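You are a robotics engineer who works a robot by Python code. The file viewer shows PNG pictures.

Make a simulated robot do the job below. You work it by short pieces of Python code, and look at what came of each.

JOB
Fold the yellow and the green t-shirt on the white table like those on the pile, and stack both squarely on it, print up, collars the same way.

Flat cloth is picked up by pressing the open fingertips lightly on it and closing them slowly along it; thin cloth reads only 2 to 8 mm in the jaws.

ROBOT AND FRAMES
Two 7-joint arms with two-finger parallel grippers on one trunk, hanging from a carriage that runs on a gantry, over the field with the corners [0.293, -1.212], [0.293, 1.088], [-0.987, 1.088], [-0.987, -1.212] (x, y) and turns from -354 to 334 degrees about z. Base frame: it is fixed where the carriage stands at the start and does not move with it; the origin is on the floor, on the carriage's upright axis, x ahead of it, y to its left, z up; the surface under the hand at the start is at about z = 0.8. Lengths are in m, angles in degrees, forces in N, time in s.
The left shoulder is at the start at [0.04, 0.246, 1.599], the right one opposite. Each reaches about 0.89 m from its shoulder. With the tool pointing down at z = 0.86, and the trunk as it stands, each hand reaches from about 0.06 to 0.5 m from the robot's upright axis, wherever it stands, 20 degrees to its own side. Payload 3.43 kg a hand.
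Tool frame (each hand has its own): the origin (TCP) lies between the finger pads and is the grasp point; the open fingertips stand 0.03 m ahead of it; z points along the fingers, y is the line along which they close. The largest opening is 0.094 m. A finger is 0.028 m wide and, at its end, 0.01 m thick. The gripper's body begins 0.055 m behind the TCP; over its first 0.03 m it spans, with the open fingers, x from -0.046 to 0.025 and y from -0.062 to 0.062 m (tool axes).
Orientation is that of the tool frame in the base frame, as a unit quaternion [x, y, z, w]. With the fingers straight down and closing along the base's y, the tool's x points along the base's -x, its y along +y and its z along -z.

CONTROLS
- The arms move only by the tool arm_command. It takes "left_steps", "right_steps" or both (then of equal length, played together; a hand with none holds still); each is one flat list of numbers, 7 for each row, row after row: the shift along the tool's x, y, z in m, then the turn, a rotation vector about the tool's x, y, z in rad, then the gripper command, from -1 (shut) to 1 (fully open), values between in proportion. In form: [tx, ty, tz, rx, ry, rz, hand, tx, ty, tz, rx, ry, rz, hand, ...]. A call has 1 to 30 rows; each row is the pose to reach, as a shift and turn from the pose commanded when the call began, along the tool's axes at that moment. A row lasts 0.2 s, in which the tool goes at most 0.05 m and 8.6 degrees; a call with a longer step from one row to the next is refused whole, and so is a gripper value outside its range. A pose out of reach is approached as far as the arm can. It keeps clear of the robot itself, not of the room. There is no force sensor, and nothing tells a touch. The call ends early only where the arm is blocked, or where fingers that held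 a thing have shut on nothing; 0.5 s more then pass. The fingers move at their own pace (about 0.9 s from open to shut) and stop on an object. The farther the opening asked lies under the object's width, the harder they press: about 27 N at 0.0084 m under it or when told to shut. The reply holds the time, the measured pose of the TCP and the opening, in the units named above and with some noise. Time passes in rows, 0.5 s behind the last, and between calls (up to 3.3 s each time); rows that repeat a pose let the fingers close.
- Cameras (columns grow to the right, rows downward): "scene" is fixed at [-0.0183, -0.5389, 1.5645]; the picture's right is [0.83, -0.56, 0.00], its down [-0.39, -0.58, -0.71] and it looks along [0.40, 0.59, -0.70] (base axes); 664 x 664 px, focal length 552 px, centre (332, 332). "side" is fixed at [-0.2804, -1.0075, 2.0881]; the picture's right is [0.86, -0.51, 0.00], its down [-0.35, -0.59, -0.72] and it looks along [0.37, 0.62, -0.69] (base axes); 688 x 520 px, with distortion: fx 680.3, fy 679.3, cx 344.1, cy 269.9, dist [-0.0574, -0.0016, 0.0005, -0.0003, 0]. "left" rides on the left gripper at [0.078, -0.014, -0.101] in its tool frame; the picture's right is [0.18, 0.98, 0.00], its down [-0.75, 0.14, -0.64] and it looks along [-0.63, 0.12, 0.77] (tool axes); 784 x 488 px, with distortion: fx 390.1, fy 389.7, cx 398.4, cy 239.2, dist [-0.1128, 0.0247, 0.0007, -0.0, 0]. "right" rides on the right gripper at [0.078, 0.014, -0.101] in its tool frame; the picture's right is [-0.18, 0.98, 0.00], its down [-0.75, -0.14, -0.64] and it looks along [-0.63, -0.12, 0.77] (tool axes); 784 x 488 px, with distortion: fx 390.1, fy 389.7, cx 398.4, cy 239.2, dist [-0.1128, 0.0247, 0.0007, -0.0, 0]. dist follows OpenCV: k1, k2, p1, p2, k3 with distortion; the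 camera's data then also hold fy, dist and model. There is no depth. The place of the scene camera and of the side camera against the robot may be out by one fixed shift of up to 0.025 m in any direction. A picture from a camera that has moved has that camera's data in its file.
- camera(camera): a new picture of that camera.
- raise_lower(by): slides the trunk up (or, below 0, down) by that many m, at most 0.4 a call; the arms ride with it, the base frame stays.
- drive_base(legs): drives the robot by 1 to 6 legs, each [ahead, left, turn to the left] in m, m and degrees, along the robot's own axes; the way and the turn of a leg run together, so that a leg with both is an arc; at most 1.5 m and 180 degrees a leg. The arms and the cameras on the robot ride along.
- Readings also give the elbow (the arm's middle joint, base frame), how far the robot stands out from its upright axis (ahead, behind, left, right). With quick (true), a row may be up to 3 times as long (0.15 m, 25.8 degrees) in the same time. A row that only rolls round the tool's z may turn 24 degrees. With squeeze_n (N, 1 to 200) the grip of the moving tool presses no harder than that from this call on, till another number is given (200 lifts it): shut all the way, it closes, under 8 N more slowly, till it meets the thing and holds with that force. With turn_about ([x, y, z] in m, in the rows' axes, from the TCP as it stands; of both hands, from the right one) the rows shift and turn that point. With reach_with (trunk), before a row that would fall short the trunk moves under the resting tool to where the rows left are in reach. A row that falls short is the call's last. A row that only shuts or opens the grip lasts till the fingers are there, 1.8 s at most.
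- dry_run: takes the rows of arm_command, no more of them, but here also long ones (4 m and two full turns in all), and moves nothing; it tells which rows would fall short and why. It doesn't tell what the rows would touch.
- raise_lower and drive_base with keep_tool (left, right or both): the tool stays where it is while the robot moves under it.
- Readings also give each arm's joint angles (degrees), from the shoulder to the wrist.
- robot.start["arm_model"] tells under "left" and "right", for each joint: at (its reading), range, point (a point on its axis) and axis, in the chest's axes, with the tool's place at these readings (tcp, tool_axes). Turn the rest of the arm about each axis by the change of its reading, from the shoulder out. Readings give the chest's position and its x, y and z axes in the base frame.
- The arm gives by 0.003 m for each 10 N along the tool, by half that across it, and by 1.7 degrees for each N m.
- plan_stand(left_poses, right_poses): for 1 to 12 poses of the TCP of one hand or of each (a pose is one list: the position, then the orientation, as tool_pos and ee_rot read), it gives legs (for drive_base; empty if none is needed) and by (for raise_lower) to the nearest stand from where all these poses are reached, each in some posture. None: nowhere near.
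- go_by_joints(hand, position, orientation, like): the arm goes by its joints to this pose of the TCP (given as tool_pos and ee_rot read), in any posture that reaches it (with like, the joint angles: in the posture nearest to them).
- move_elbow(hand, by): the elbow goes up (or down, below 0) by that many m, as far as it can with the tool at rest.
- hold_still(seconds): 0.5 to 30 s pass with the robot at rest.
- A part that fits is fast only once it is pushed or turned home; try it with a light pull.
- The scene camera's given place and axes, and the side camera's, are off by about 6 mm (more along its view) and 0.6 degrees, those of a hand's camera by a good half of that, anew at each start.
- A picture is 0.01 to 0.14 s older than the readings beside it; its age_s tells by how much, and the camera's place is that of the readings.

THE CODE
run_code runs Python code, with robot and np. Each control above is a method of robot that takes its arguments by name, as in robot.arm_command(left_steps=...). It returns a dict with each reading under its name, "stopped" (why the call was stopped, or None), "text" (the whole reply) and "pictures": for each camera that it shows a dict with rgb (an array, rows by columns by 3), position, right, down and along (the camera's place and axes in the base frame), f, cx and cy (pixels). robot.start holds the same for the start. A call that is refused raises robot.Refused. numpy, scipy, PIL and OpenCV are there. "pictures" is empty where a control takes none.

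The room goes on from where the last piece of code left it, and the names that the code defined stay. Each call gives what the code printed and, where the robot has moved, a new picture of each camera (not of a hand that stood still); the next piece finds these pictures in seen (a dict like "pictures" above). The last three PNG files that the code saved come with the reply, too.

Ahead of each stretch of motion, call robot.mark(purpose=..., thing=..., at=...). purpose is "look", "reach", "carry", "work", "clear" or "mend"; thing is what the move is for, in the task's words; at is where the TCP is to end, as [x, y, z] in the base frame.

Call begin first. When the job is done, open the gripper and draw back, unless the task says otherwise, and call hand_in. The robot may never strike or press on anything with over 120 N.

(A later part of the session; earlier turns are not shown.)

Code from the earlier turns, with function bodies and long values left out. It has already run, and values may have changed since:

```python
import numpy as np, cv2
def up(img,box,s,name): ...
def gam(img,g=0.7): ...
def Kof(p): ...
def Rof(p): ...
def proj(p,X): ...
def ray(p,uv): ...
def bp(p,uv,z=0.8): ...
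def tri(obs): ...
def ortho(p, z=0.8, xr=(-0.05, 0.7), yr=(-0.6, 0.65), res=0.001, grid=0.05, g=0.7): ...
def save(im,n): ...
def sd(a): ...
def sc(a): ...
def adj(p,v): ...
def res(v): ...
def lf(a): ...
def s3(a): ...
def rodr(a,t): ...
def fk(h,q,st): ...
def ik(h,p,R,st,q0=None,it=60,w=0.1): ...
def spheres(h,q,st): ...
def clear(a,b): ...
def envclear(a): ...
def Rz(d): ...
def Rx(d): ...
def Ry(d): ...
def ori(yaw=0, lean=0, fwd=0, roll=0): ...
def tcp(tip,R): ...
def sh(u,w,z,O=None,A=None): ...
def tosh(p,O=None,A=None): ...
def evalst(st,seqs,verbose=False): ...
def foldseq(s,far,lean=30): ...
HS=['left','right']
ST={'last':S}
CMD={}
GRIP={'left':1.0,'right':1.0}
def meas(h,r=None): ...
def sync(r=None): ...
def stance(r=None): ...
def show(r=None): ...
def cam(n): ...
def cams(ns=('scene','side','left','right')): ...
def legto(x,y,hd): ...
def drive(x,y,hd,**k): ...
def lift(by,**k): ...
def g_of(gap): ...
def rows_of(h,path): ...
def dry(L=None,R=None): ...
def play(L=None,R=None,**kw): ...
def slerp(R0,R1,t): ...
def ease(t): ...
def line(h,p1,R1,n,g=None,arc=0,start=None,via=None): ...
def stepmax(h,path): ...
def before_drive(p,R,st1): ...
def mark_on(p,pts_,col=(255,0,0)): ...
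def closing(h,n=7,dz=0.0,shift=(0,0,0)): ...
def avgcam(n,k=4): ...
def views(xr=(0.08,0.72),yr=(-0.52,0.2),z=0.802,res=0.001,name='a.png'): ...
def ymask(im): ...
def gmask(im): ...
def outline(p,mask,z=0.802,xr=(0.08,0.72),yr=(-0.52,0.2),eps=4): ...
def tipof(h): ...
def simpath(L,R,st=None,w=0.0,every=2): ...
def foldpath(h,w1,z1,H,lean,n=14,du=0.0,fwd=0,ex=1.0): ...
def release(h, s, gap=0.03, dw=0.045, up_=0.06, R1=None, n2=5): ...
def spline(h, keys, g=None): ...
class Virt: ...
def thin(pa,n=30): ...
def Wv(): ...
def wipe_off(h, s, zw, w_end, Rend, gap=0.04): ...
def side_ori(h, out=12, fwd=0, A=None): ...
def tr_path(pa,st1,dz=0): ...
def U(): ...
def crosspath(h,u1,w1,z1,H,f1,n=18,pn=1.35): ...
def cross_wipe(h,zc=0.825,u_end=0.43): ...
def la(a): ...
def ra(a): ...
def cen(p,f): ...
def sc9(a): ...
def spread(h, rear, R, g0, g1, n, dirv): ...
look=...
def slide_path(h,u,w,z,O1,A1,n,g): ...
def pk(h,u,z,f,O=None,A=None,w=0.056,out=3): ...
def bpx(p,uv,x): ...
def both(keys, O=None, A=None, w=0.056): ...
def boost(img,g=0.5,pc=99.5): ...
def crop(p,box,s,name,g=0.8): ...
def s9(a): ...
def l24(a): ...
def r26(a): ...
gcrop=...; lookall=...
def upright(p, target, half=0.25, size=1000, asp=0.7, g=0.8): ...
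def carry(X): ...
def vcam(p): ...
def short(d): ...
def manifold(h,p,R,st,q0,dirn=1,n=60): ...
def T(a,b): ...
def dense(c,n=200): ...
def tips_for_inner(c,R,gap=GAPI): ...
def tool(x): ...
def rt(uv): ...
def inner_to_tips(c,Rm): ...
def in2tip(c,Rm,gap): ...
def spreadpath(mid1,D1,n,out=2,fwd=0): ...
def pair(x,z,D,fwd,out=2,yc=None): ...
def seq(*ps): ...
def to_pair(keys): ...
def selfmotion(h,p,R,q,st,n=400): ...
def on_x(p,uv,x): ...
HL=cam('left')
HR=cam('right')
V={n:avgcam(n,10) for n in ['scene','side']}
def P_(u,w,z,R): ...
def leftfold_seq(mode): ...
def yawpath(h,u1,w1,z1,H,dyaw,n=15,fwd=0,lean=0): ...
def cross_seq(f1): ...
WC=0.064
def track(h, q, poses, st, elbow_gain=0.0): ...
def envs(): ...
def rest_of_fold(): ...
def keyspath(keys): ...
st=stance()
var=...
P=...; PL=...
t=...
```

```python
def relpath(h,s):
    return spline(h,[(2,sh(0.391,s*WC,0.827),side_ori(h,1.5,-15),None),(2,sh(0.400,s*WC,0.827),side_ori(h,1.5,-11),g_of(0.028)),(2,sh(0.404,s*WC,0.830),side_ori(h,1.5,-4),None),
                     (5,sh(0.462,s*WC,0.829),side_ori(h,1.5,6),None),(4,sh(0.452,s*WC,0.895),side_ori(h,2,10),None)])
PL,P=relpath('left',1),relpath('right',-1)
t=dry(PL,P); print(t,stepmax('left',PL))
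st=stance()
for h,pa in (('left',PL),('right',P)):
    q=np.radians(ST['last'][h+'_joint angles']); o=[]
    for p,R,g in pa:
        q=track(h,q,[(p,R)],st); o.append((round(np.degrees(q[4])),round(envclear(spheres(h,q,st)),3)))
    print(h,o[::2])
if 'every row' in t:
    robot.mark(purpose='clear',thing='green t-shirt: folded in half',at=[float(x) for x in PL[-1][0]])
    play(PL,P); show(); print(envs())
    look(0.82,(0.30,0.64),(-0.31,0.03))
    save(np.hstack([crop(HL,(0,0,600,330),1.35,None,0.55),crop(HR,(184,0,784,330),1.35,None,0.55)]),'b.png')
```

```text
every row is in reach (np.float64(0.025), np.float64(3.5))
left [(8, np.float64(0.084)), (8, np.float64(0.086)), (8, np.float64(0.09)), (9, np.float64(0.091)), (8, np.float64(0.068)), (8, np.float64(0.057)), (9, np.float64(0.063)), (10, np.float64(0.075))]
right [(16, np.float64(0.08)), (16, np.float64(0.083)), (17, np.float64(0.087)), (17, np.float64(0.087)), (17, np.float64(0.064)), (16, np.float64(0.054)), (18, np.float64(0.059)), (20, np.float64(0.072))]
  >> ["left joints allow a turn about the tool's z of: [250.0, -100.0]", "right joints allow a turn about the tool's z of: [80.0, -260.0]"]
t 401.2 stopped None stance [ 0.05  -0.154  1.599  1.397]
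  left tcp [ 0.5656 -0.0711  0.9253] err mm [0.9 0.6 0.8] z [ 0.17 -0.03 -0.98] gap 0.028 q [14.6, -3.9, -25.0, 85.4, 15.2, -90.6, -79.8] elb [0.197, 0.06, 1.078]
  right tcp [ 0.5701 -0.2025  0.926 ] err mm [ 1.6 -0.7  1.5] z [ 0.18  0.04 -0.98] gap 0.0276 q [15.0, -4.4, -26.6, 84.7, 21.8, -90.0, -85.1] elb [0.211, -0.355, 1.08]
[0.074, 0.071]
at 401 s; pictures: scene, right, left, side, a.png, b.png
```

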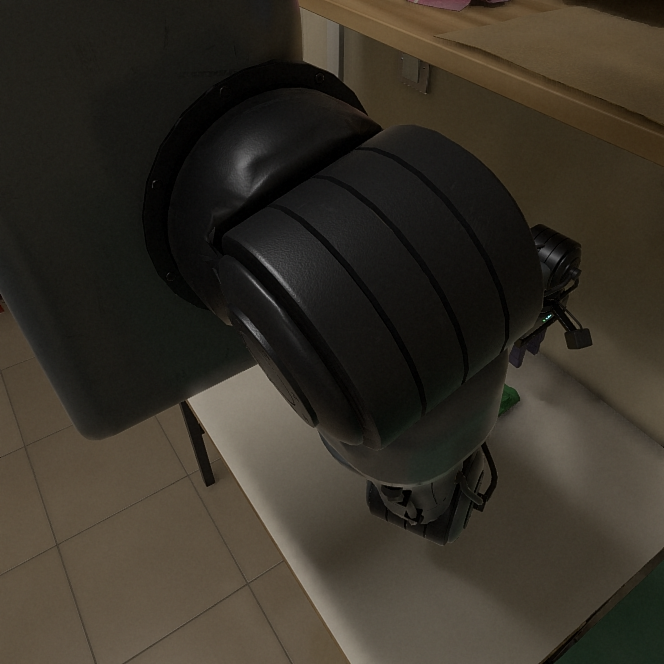

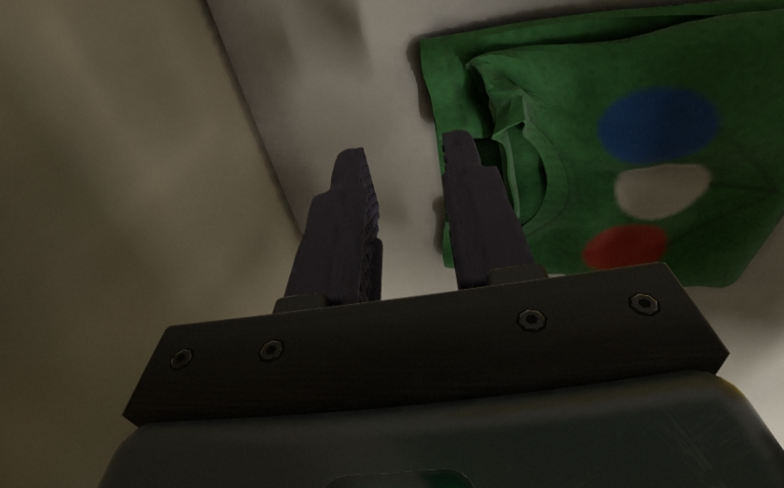

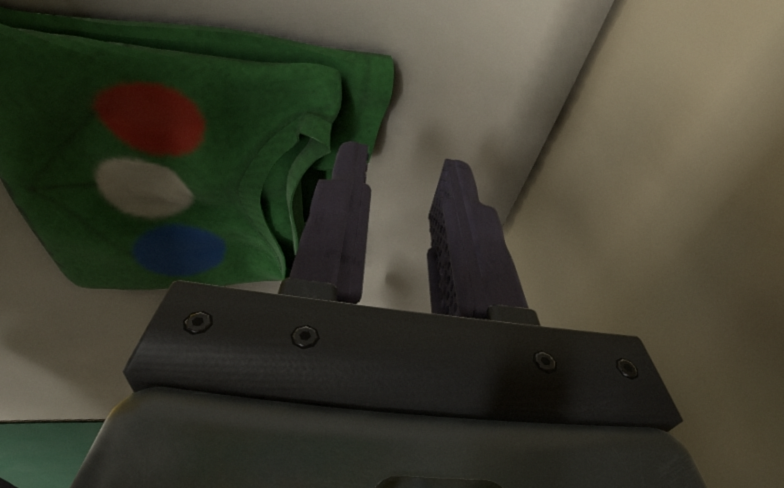

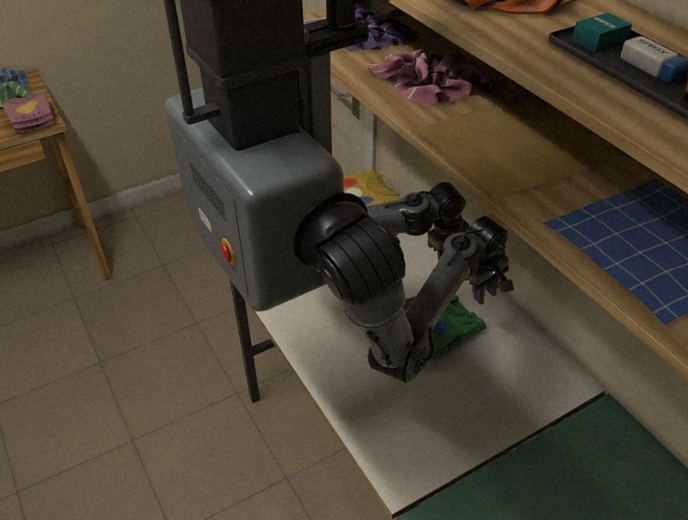

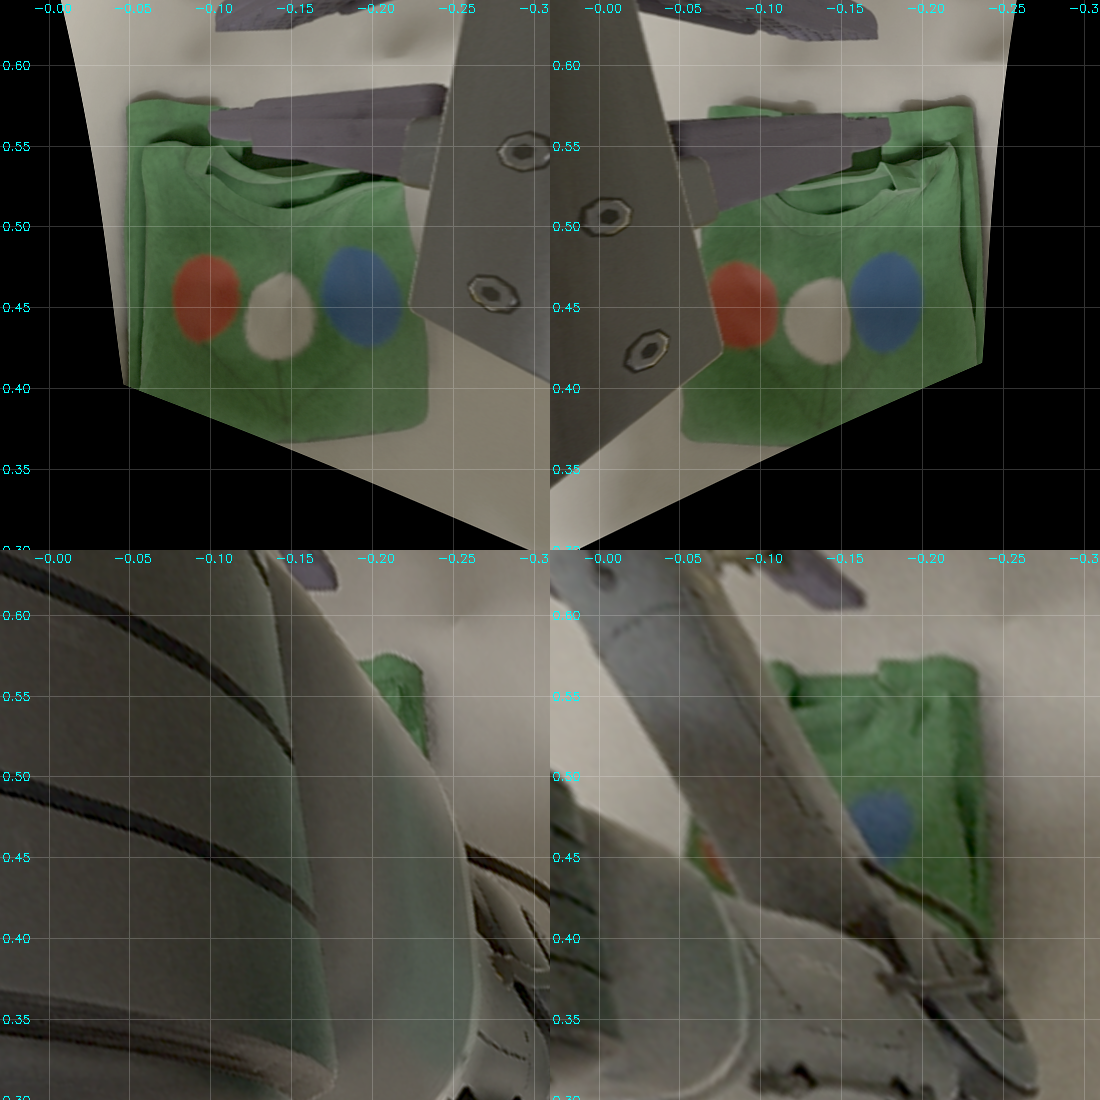

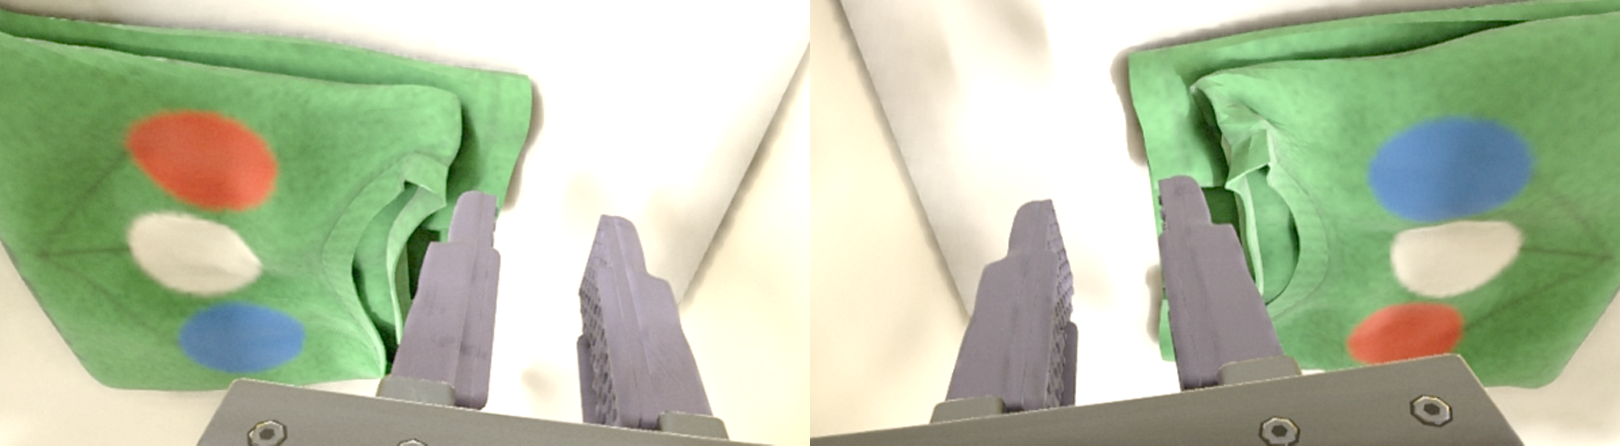

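```python
YO=np.array([0.363,-0.1445]); YA=1.3; WS=0.056
Uv=Rz(YA)[:,0]
with Virt() as v:
    A_=[];B_=[]
    for h,s,o in (('left',1,A_),('right',-1,B_)):
        R=side_ori(h,3,2.5); rear=sh(0.120,s*WS+0.002,0.8118); y=R[:,1]*np.sign(R[:,1]@Uv); c=rear+y*(0.013/2+0.005)
        o+=spline(h,[(6,c+[0.004,0,0.035],R,g_of(0.013)),(4,c,R,None)])
    v.add(A_,B_)
    C_,D_=[spread(h,sh(0.120,s*WS+0.002,0.8118),side_ori(h,3,2.5),0.013,0.074,9,Uv) for h,s in (('left',1),('right',-1))]
t=dry(A_+C_,B_+D_); print(t,stepmax('left',A_+C_))
if 'every row' in t:
    robot.mark(purpose='work',thing='green t-shirt: smooth its collar',at=[float(x) for x in C_[-1][0]])
    play(A_+C_,B_+D_); show(); print(envs())
    look(0.82,(0.30,0.64),(-0.31,0.03))
    save(np.hstack([crop(HL,(50,0,650,330),1.35,None,0.55),crop(HR,(134,0,734,330),1.35,None,0.55)]),'b.png')
```

```text
every row is in reach (np.float64(0.019), np.float64(1.3))
  >> ["left joints allow a turn about the tool's z of: [250.0, -30.0]", "right joints allow a turn about the tool's z of: [10.0, -250.0]"]
t 406.2 stopped None stance [ 0.05  -0.154  1.593  1.397]
  left tcp [ 0.5237 -0.081   0.8445] err mm [1.4 0.3 0.9] z [ 0.04 -0.05 -1.  ] gap 0.0742 q [10.6, -7.3, -21.1, 76.3, 11.7, -85.4, -79.9] elb [0.175, 0.042, 1.074]
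  right tcp [ 0.5269 -0.1966  0.8449] err mm [ 2.  -0.2  1.3] z [ 0.04  0.06 -1.  ] gap 0.0735 q [10.6, -8.2, -21.9, 75.9, 17.7, -84.9, -84.9] elb [0.186, -0.3369, 1.075]
[0.104, 0.102]
at 406 s; pictures: scene, right, left, side, a.png, b.png
```

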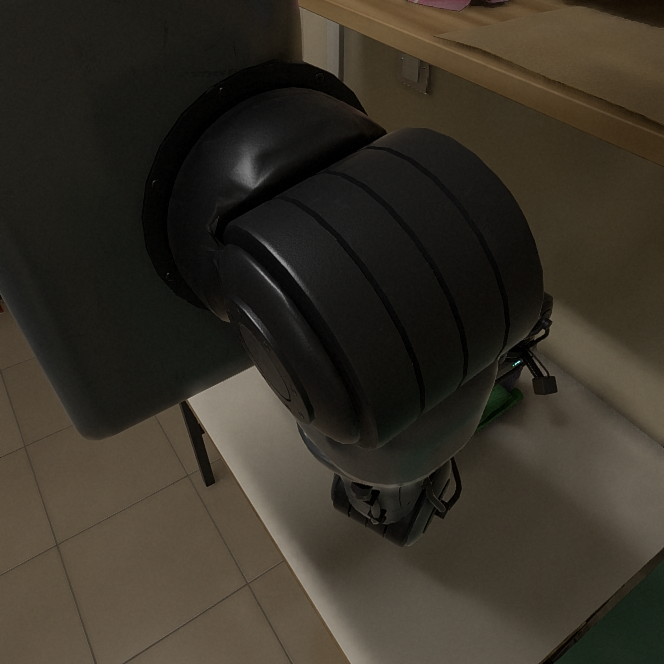

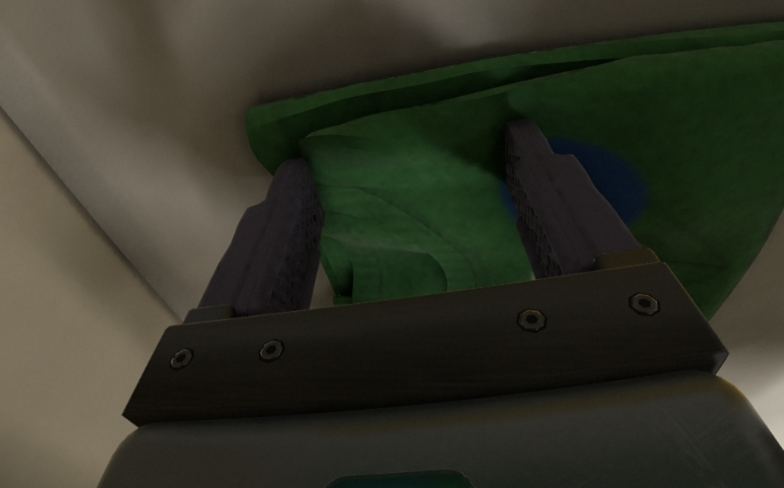

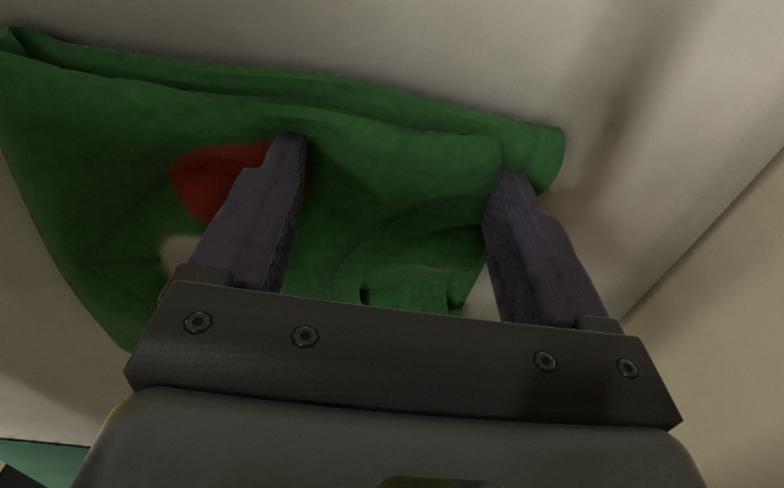

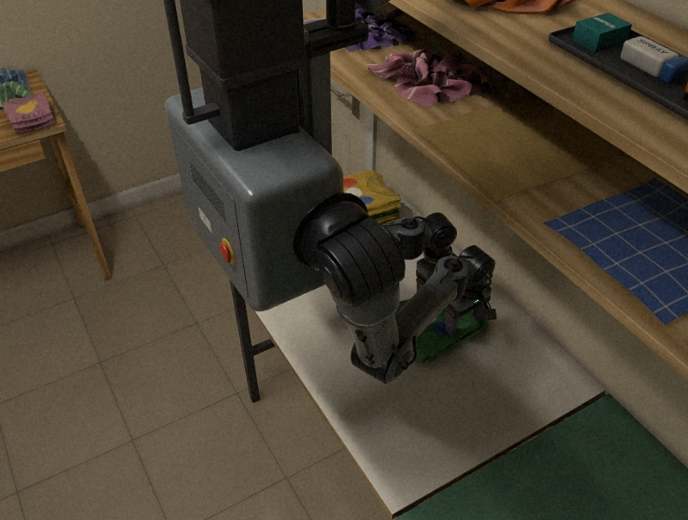

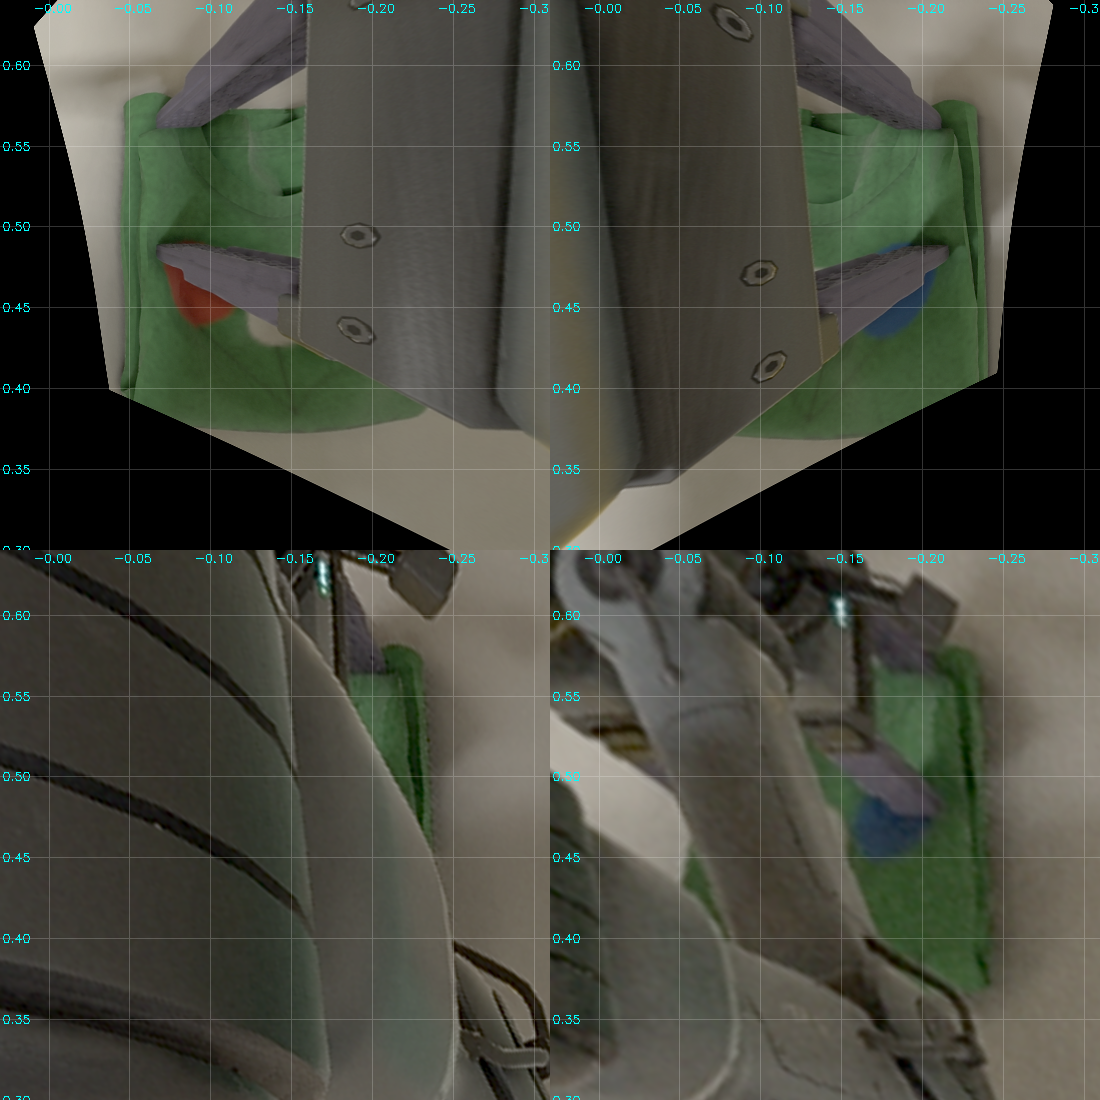

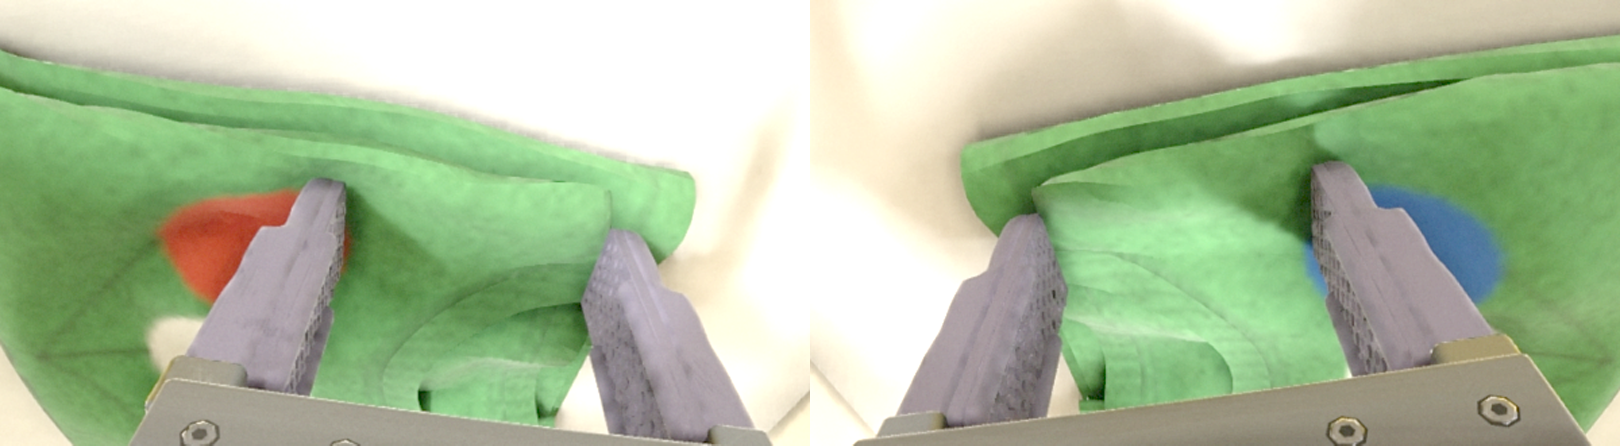

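```python
YO=np.array([0.370,-0.1445]); YA=1.3
t0={h:tipof(h) for h in HS}; print({h:tosh(t0[h]).round(4) for h in HS})
O1=np.array([0.066,-0.146]); A1=0.0
def slide2(h,n=15):
    u,w=tosh(t0[h])[0]; o=[(tcp(sh(u,w,0.8126),side_ori(h,3,1.8)),side_ori(h,3,1.8),GRIP[h])]
    for i in range(1,n+1):
        t=ease(i/n); O=YO+(O1-YO)*t; A=YA+(A1-YA)*t; R=side_ori(h,3,1.8,A)
        o.append((tcp(sh(u,w,0.8126,O,A),R),R,GRIP[h]))
    return o
PL,P=slide2('left'),slide2('right')
t=dry(PL,P); print(t,stepmax('left',PL))
st=stance()
for h,pa in (('left',PL),('right',P)):
    q=np.radians(ST['last'][h+'_joint angles']); o=[]
    for p,R,g in pa:
        q=track(h,q,[(p,R)],st); o.append((int(np.degrees(q[4])),round(float(fk(h,q,st)[2][3][2]),2)))
    print(h,o[::3])
if 'every row' in t:
    robot.mark(purpose='carry',thing='folded green t-shirt: slide it to the table edge',at=[float(x) for x in PL[-1][0]])
    play(PL,P); show(); print(envs())
    look(0.82,(0.0,0.34),(-0.31,0.03))
```

```text
{'left': array([[0.155 , 0.0582]]), 'right': array([[ 0.155 , -0.0538]])}
every row is in reach (np.float64(0.026), np.float64(0.7))
left [(11, 1.07), (13, 1.06), (15, 1.06), (18, 1.06), (22, 1.08), (26, 1.09)]
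right [(17, 1.08), (20, 1.06), (23, 1.06), (27, 1.06), (32, 1.07), (36, 1.08)]
  >> ["left joints allow a turn about the tool's z of: [280.0, -160.0]", "right joints allow a turn about the tool's z of: [140.0, -280.0]"]
t 410.0 stopped None stance [ 0.051 -0.154  1.593  1.397]
  left tcp [ 0.2217 -0.0862  0.8436] err mm [1.7 0.1 1.1] z [ 0.03 -0.06 -1.  ] gap 0.0742 q [-19.7, 21.6, -54.0, 115.6, 28.4, -82.4, -63.2] elb [-0.011, 0.192, 1.086]
  right tcp [ 0.2221 -0.2032  0.8426] err mm [ 2.1 -1.8  0.1] z [ 0.04  0.05 -1.  ] gap 0.0735 q [-16.9, 21.2, -59.7, 114.2, 39.7, -82.2, -66.4] elb [0.021, -0.498, 1.081]
[0.186, 0.173]
at 410 s; pictures: scene, right, left, side, a.png
```

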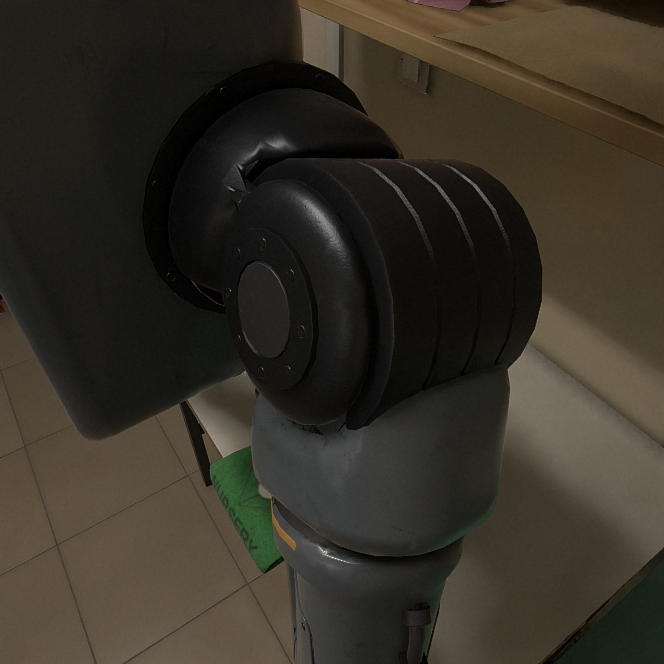

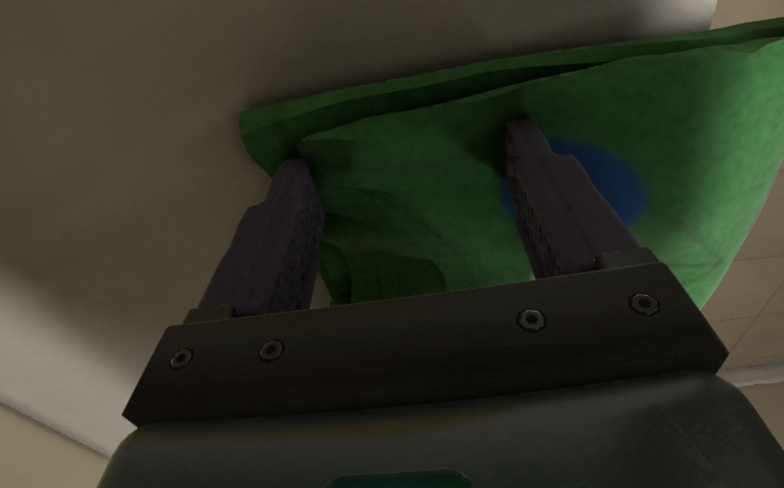

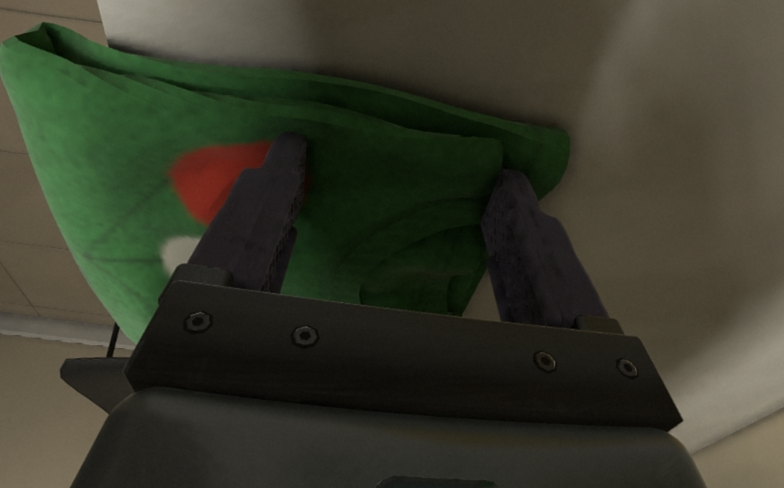

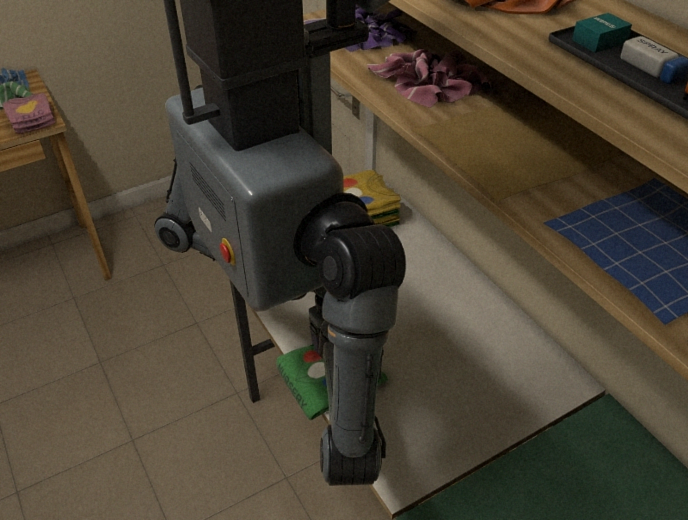

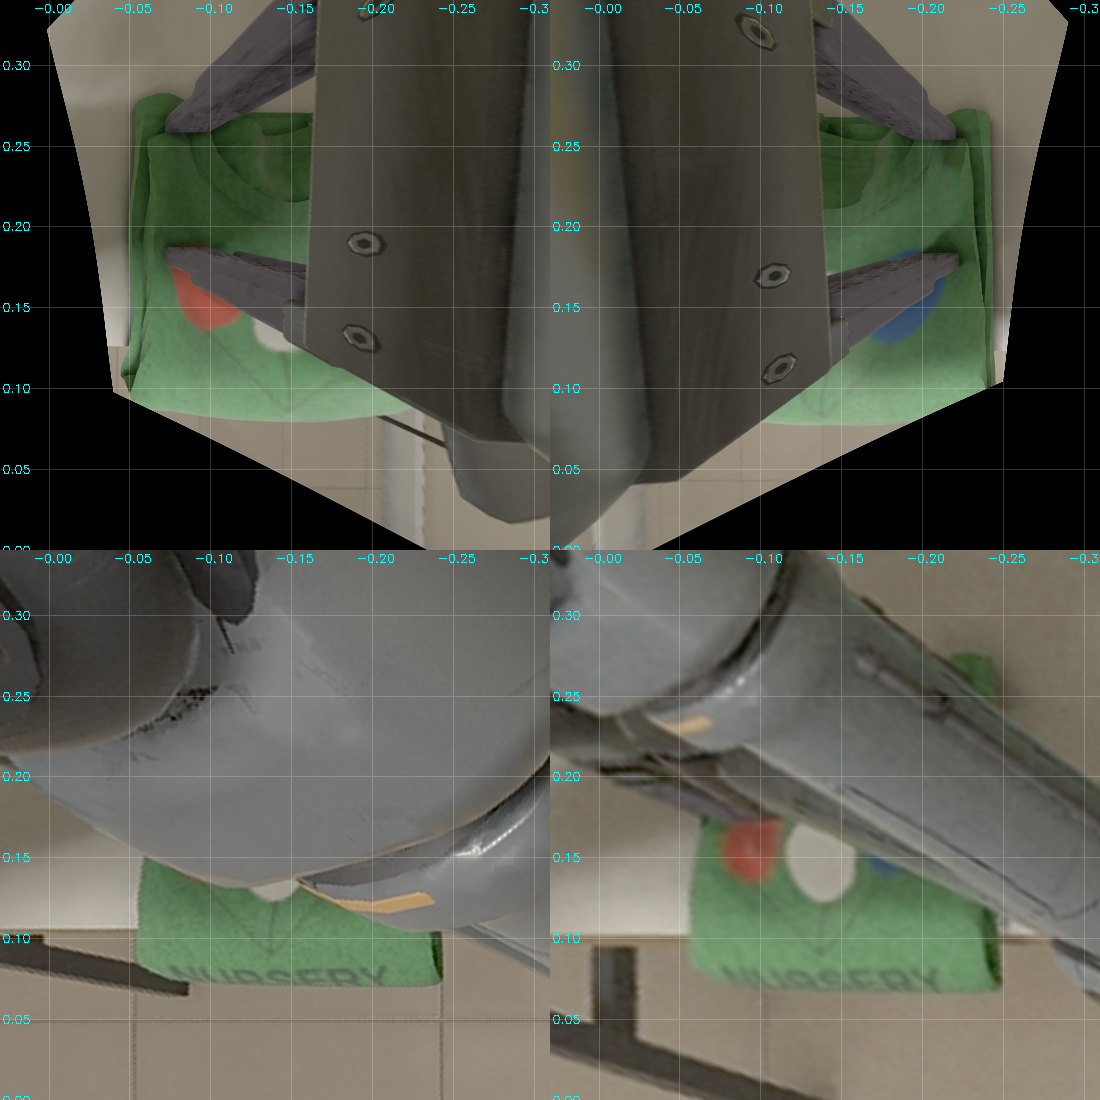

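```python
robot.mark(purpose='reach',thing='folded green t-shirt: its fold end',at=[0.075,-0.09,0.81])
r=lift(0.047); print(r['stopped'])
r=drive(-0.22,-0.148,0); print(r['stopped']); show()
lookall()
save(np.hstack([ortho(V[n],0.815,(0.02,0.34),(-0.31,0.01),0.0005,0.02,0.6) for n in V]),'a.png')
save(np.hstack([ortho(V[n],0.878,(0.38,0.70),(0.16,0.48),0.0005,0.02,0.6) for n in V]),'b.png')
gcrop(V['scene'],'c.png',(245,175,405,300),1100,0.6)
```

```text
None
None
t 413.5 stopped None stance [-0.218 -0.149  0.441  1.444]
  left tcp [-0.0461 -0.0846  0.8903] err mm [0. 0. 0.] z [ 0.03 -0.05 -1.  ] gap 0.0742 q [-19.7, 21.5, -54.1, 115.5, 29.1, -82.3, -63.9] elb [-0.273, 0.198, 1.133]
  right tcp [-0.0484 -0.2011  0.8891] err mm [0. 0. 0.] z [ 0.04  0.05 -1.  ] gap 0.0735 q [-16.8, 21.0, -60.0, 114.0, 40.7, -82.1, -67.2] elb [-0.255, -0.491, 1.128]
c.png box [245, 175, 405, 300] scale 6.875
at 413 s; pictures: scene, right, left, side, a.png, b.png, c.png
```

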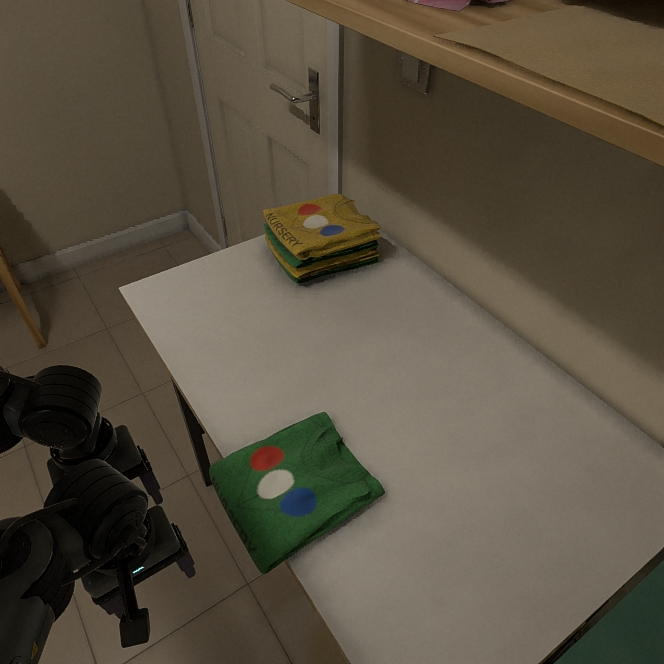

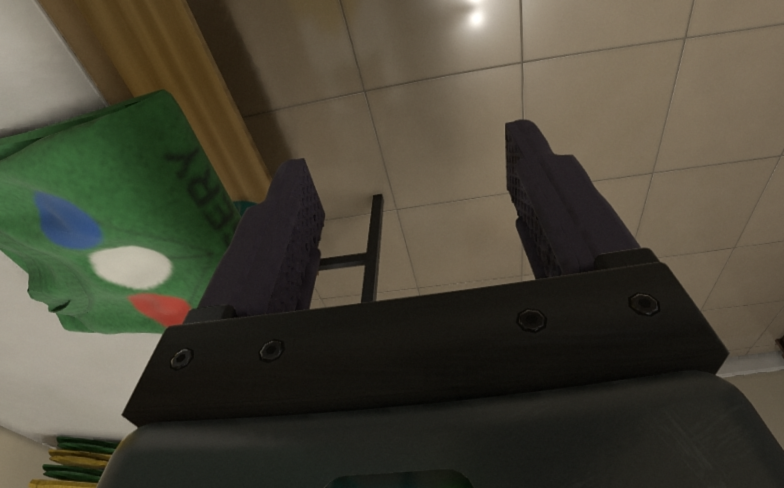

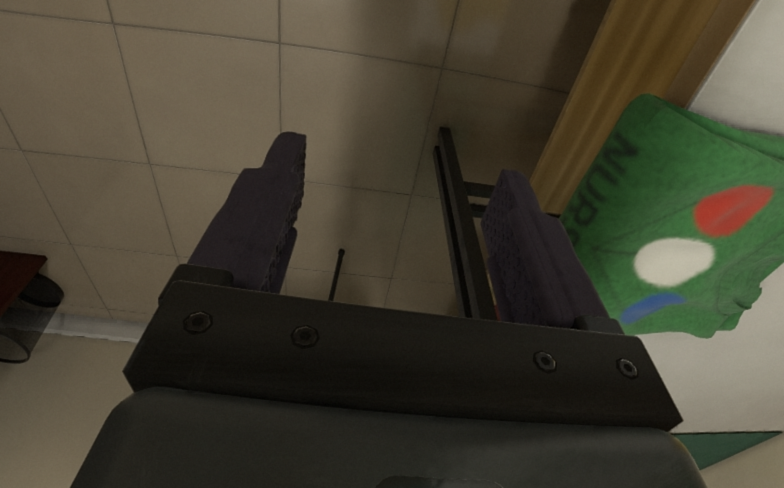

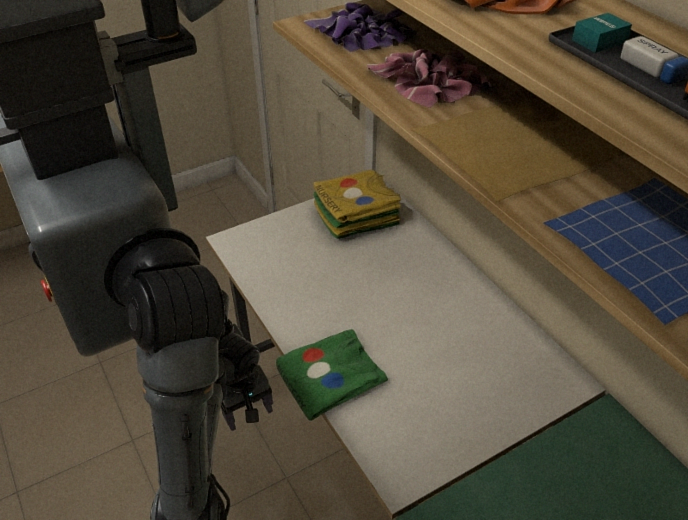

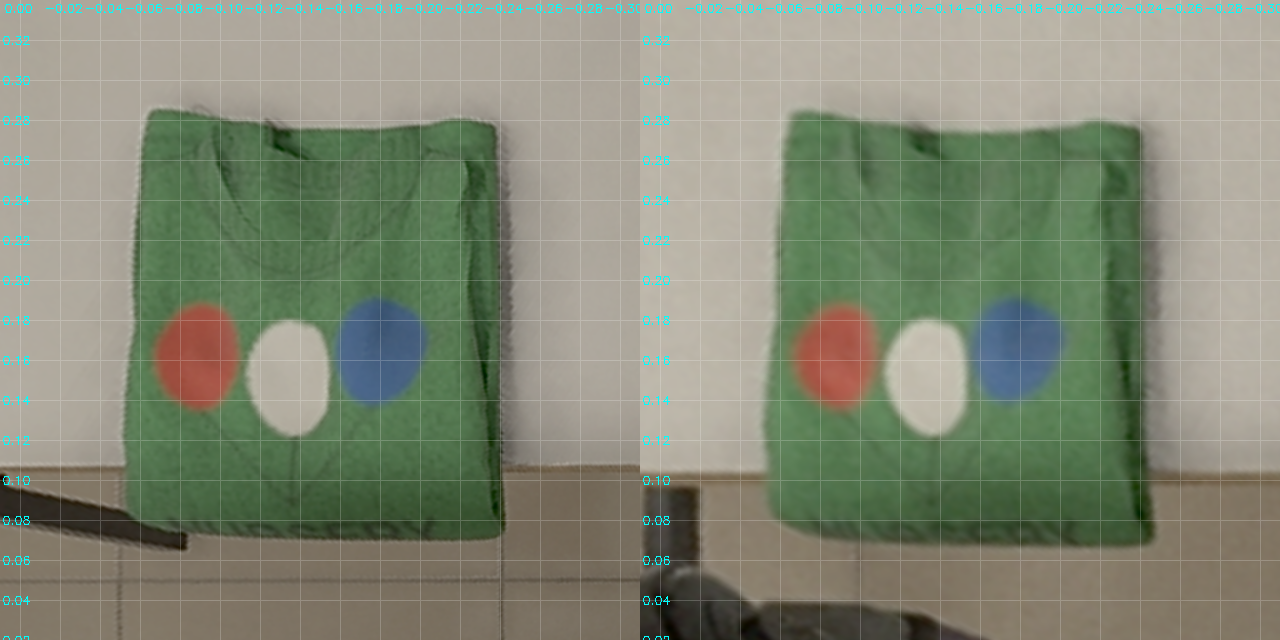

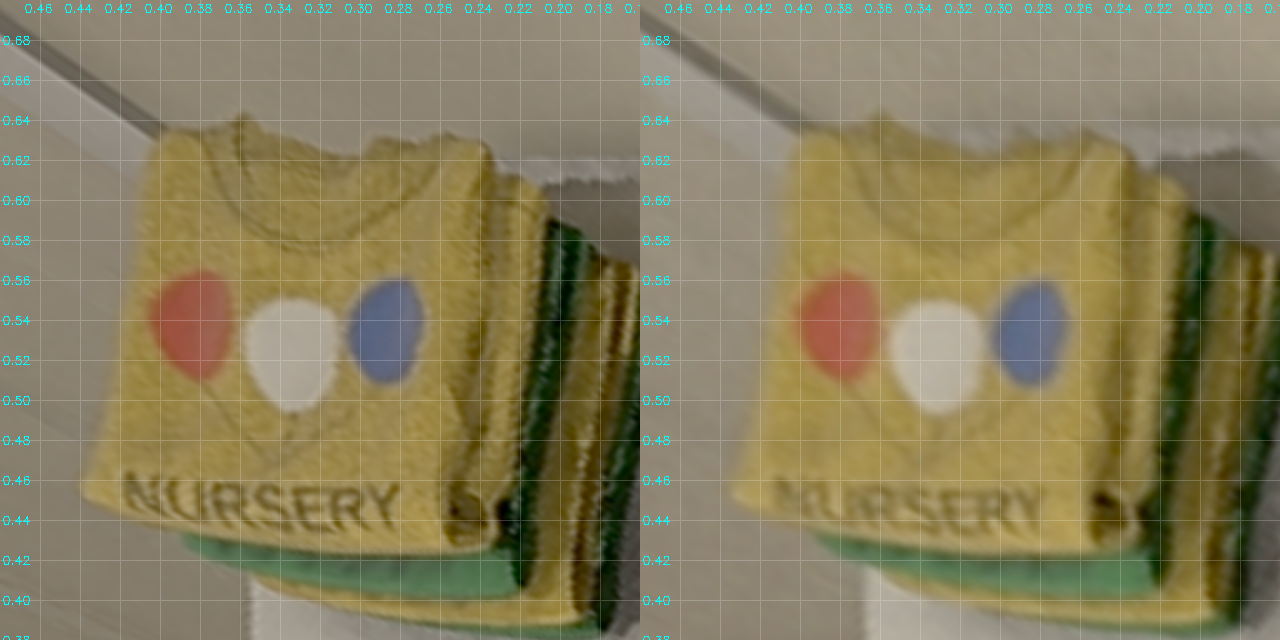

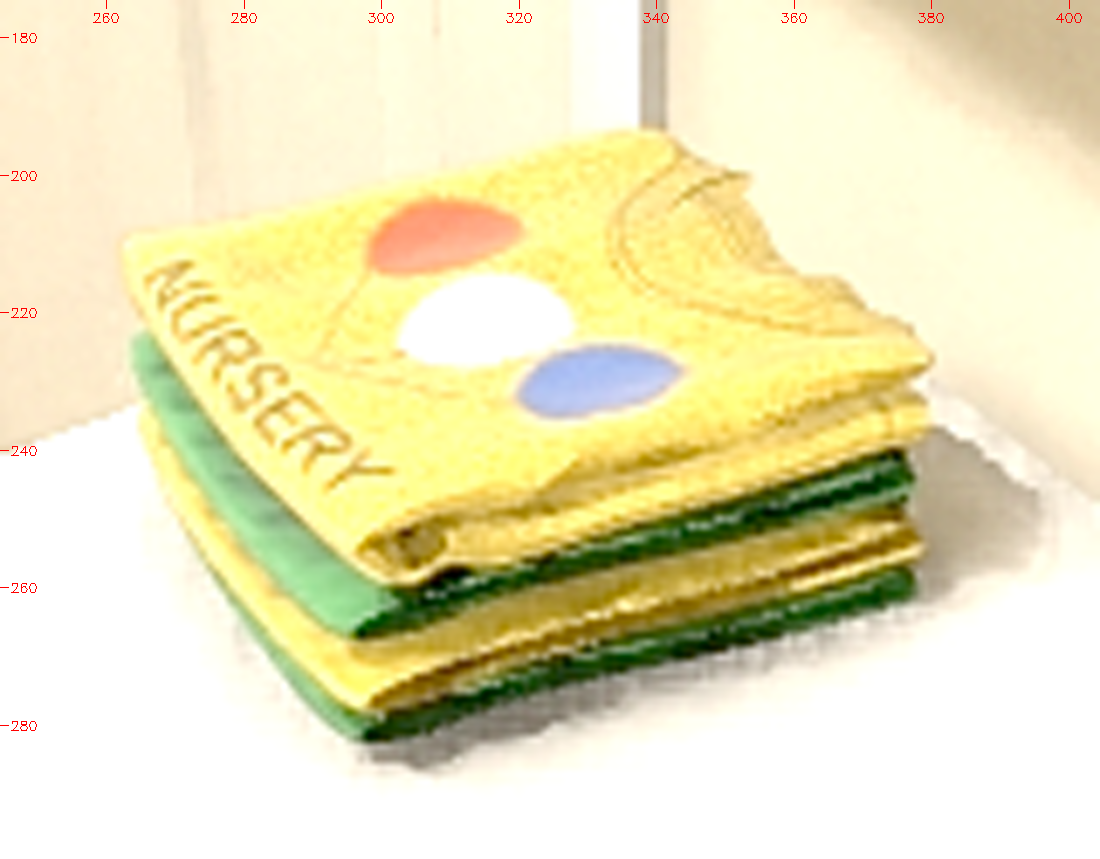

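```python
YO=np.array([0.072,-0.149]); YA=-1.3
PL,P=both([(7,-0.085,0.825,42,g_of(0.075)),(5,-0.035,0.803,70,None)])
with Virt() as v:
    v.add(PL,P); QL,Q=both([(5,0.032,0.80,70,None)])
print(dry(PL+QL,P+Q),stepmax('left',PL+QL)); simpath(PL+QL,P+Q,every=4)
```

```text
every row is in reach (np.float64(0.013), np.float64(5.7))
1  l q[-14, 27, -65, 115, 34, -77, -58] e0.000 elb[-0.24, 0.23, 1.14] env0.450 r q[-12, 25, -69, 113, 44, -77, -62] e0.000 elb[-0.23, -0.51, 1.13] env0.446 clr 0.025
5  l q[-2, 27, -92, 104, 67, -53, -63] e0.000 elb[-0.19, 0.22, 1.13] env0.450 r q[-6, 25, -89, 103, 70, -51, -66] e0.000 elb[-0.21, -0.51, 1.12] env0.446 clr 0.024
9  l q[-16, 19, -77, 86, 64, -16, -66] e0.000 elb[-0.27, 0.18, 1.13] env0.450 r q[-19, 16, -73, 85, 65, -14, -67] e0.000 elb[-0.28, -0.46, 1.13] env0.446 clr 0.024
13  l q[-18, 8, -63, 66, 60, 12, -62] e0.000 elb[-0.27, 0.12, 1.12] env0.450 r q[-20, 5, -59, 64, 61, 14, -62] e0.000 elb[-0.28, -0.4, 1.12] env0.446 clr 0.024
17  l q[-15, 6, -57, 65, 53, 11, -64] e0.000 elb[-0.25, 0.11, 1.11] env0.450 r q[-17, 4, -54, 64, 54, 13, -65] e0.000 elb[-0.26, -0.39, 1.11] env0.446 clr 0.024
at 413 s; pictures: scene, side
```

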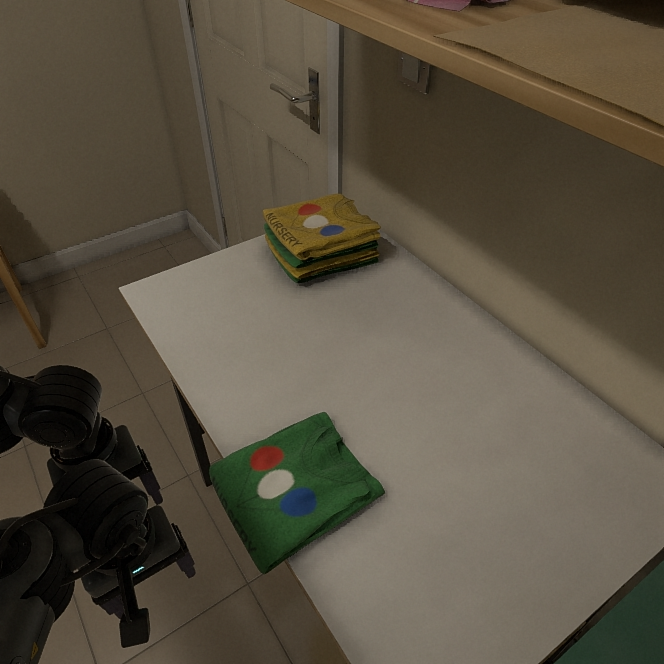

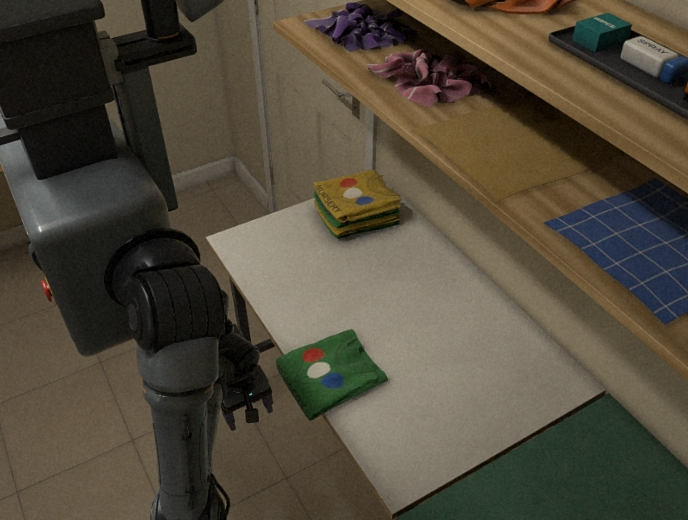

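```python
robot.mark(purpose='reach',thing='folded green t-shirt: its fold end',at=[float(x) for x in QL[-1][0]])
play(PL,P); show(); lookall()
a=upright(HL,(0.08,-0.09,0.81),0.07,size=700,asp=1.1,g=0.6); b=upright(HR,(0.08,-0.21,0.81),0.07,size=700,asp=1.1,g=0.6)
for im,h,s in ((a,'left',1),(b,'right',-1)):
    for z in (0.78,0.80,0.82,0.84):
        u=proj(im,np.array([[0.085,-0.149+s*0.075,z]]))[0].astype(int); cv2.circle(im['rgb'],tuple(int(k) for k in u),4,(255,0,0),-1); cv2.putText(im['rgb'],str(z),(int(u[0])+6,int(u[1])+4),0,0.5,(255,0,0),1)
save(np.hstack([a['rgb'],b['rgb']]).astype(np.uint8),'a.png')
```

```text
>> ["left joints allow a turn about the tool's z of: [130.0, -260.0]", "right joints allow a turn about the tool's z of: [230.0, -120.0]"]
t 416.3 stopped None stance [-0.219 -0.149  0.441  1.444]
  left tcp [ 0.0094 -0.0903  0.8138] err mm [-0.8 -0.3  0.6] z [ 0.94 -0.08 -0.34] gap 0.0742 q [-10.2, 10.4, -82.5, 60.8, 73.5, -0.8, -51.1] elb [-0.237, 0.128, 1.11]
  right tcp [ 0.0072 -0.2055  0.8133] err mm [-0.4 -0.4  0.1] z [ 0.94  0.03 -0.34] gap 0.0735 q [-13.0, 7.6, -77.3, 59.3, 73.6, 2.0, -52.0] elb [-0.246, -0.41, 1.112]
at 416 s; pictures: scene, right, left, side, a.png
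```

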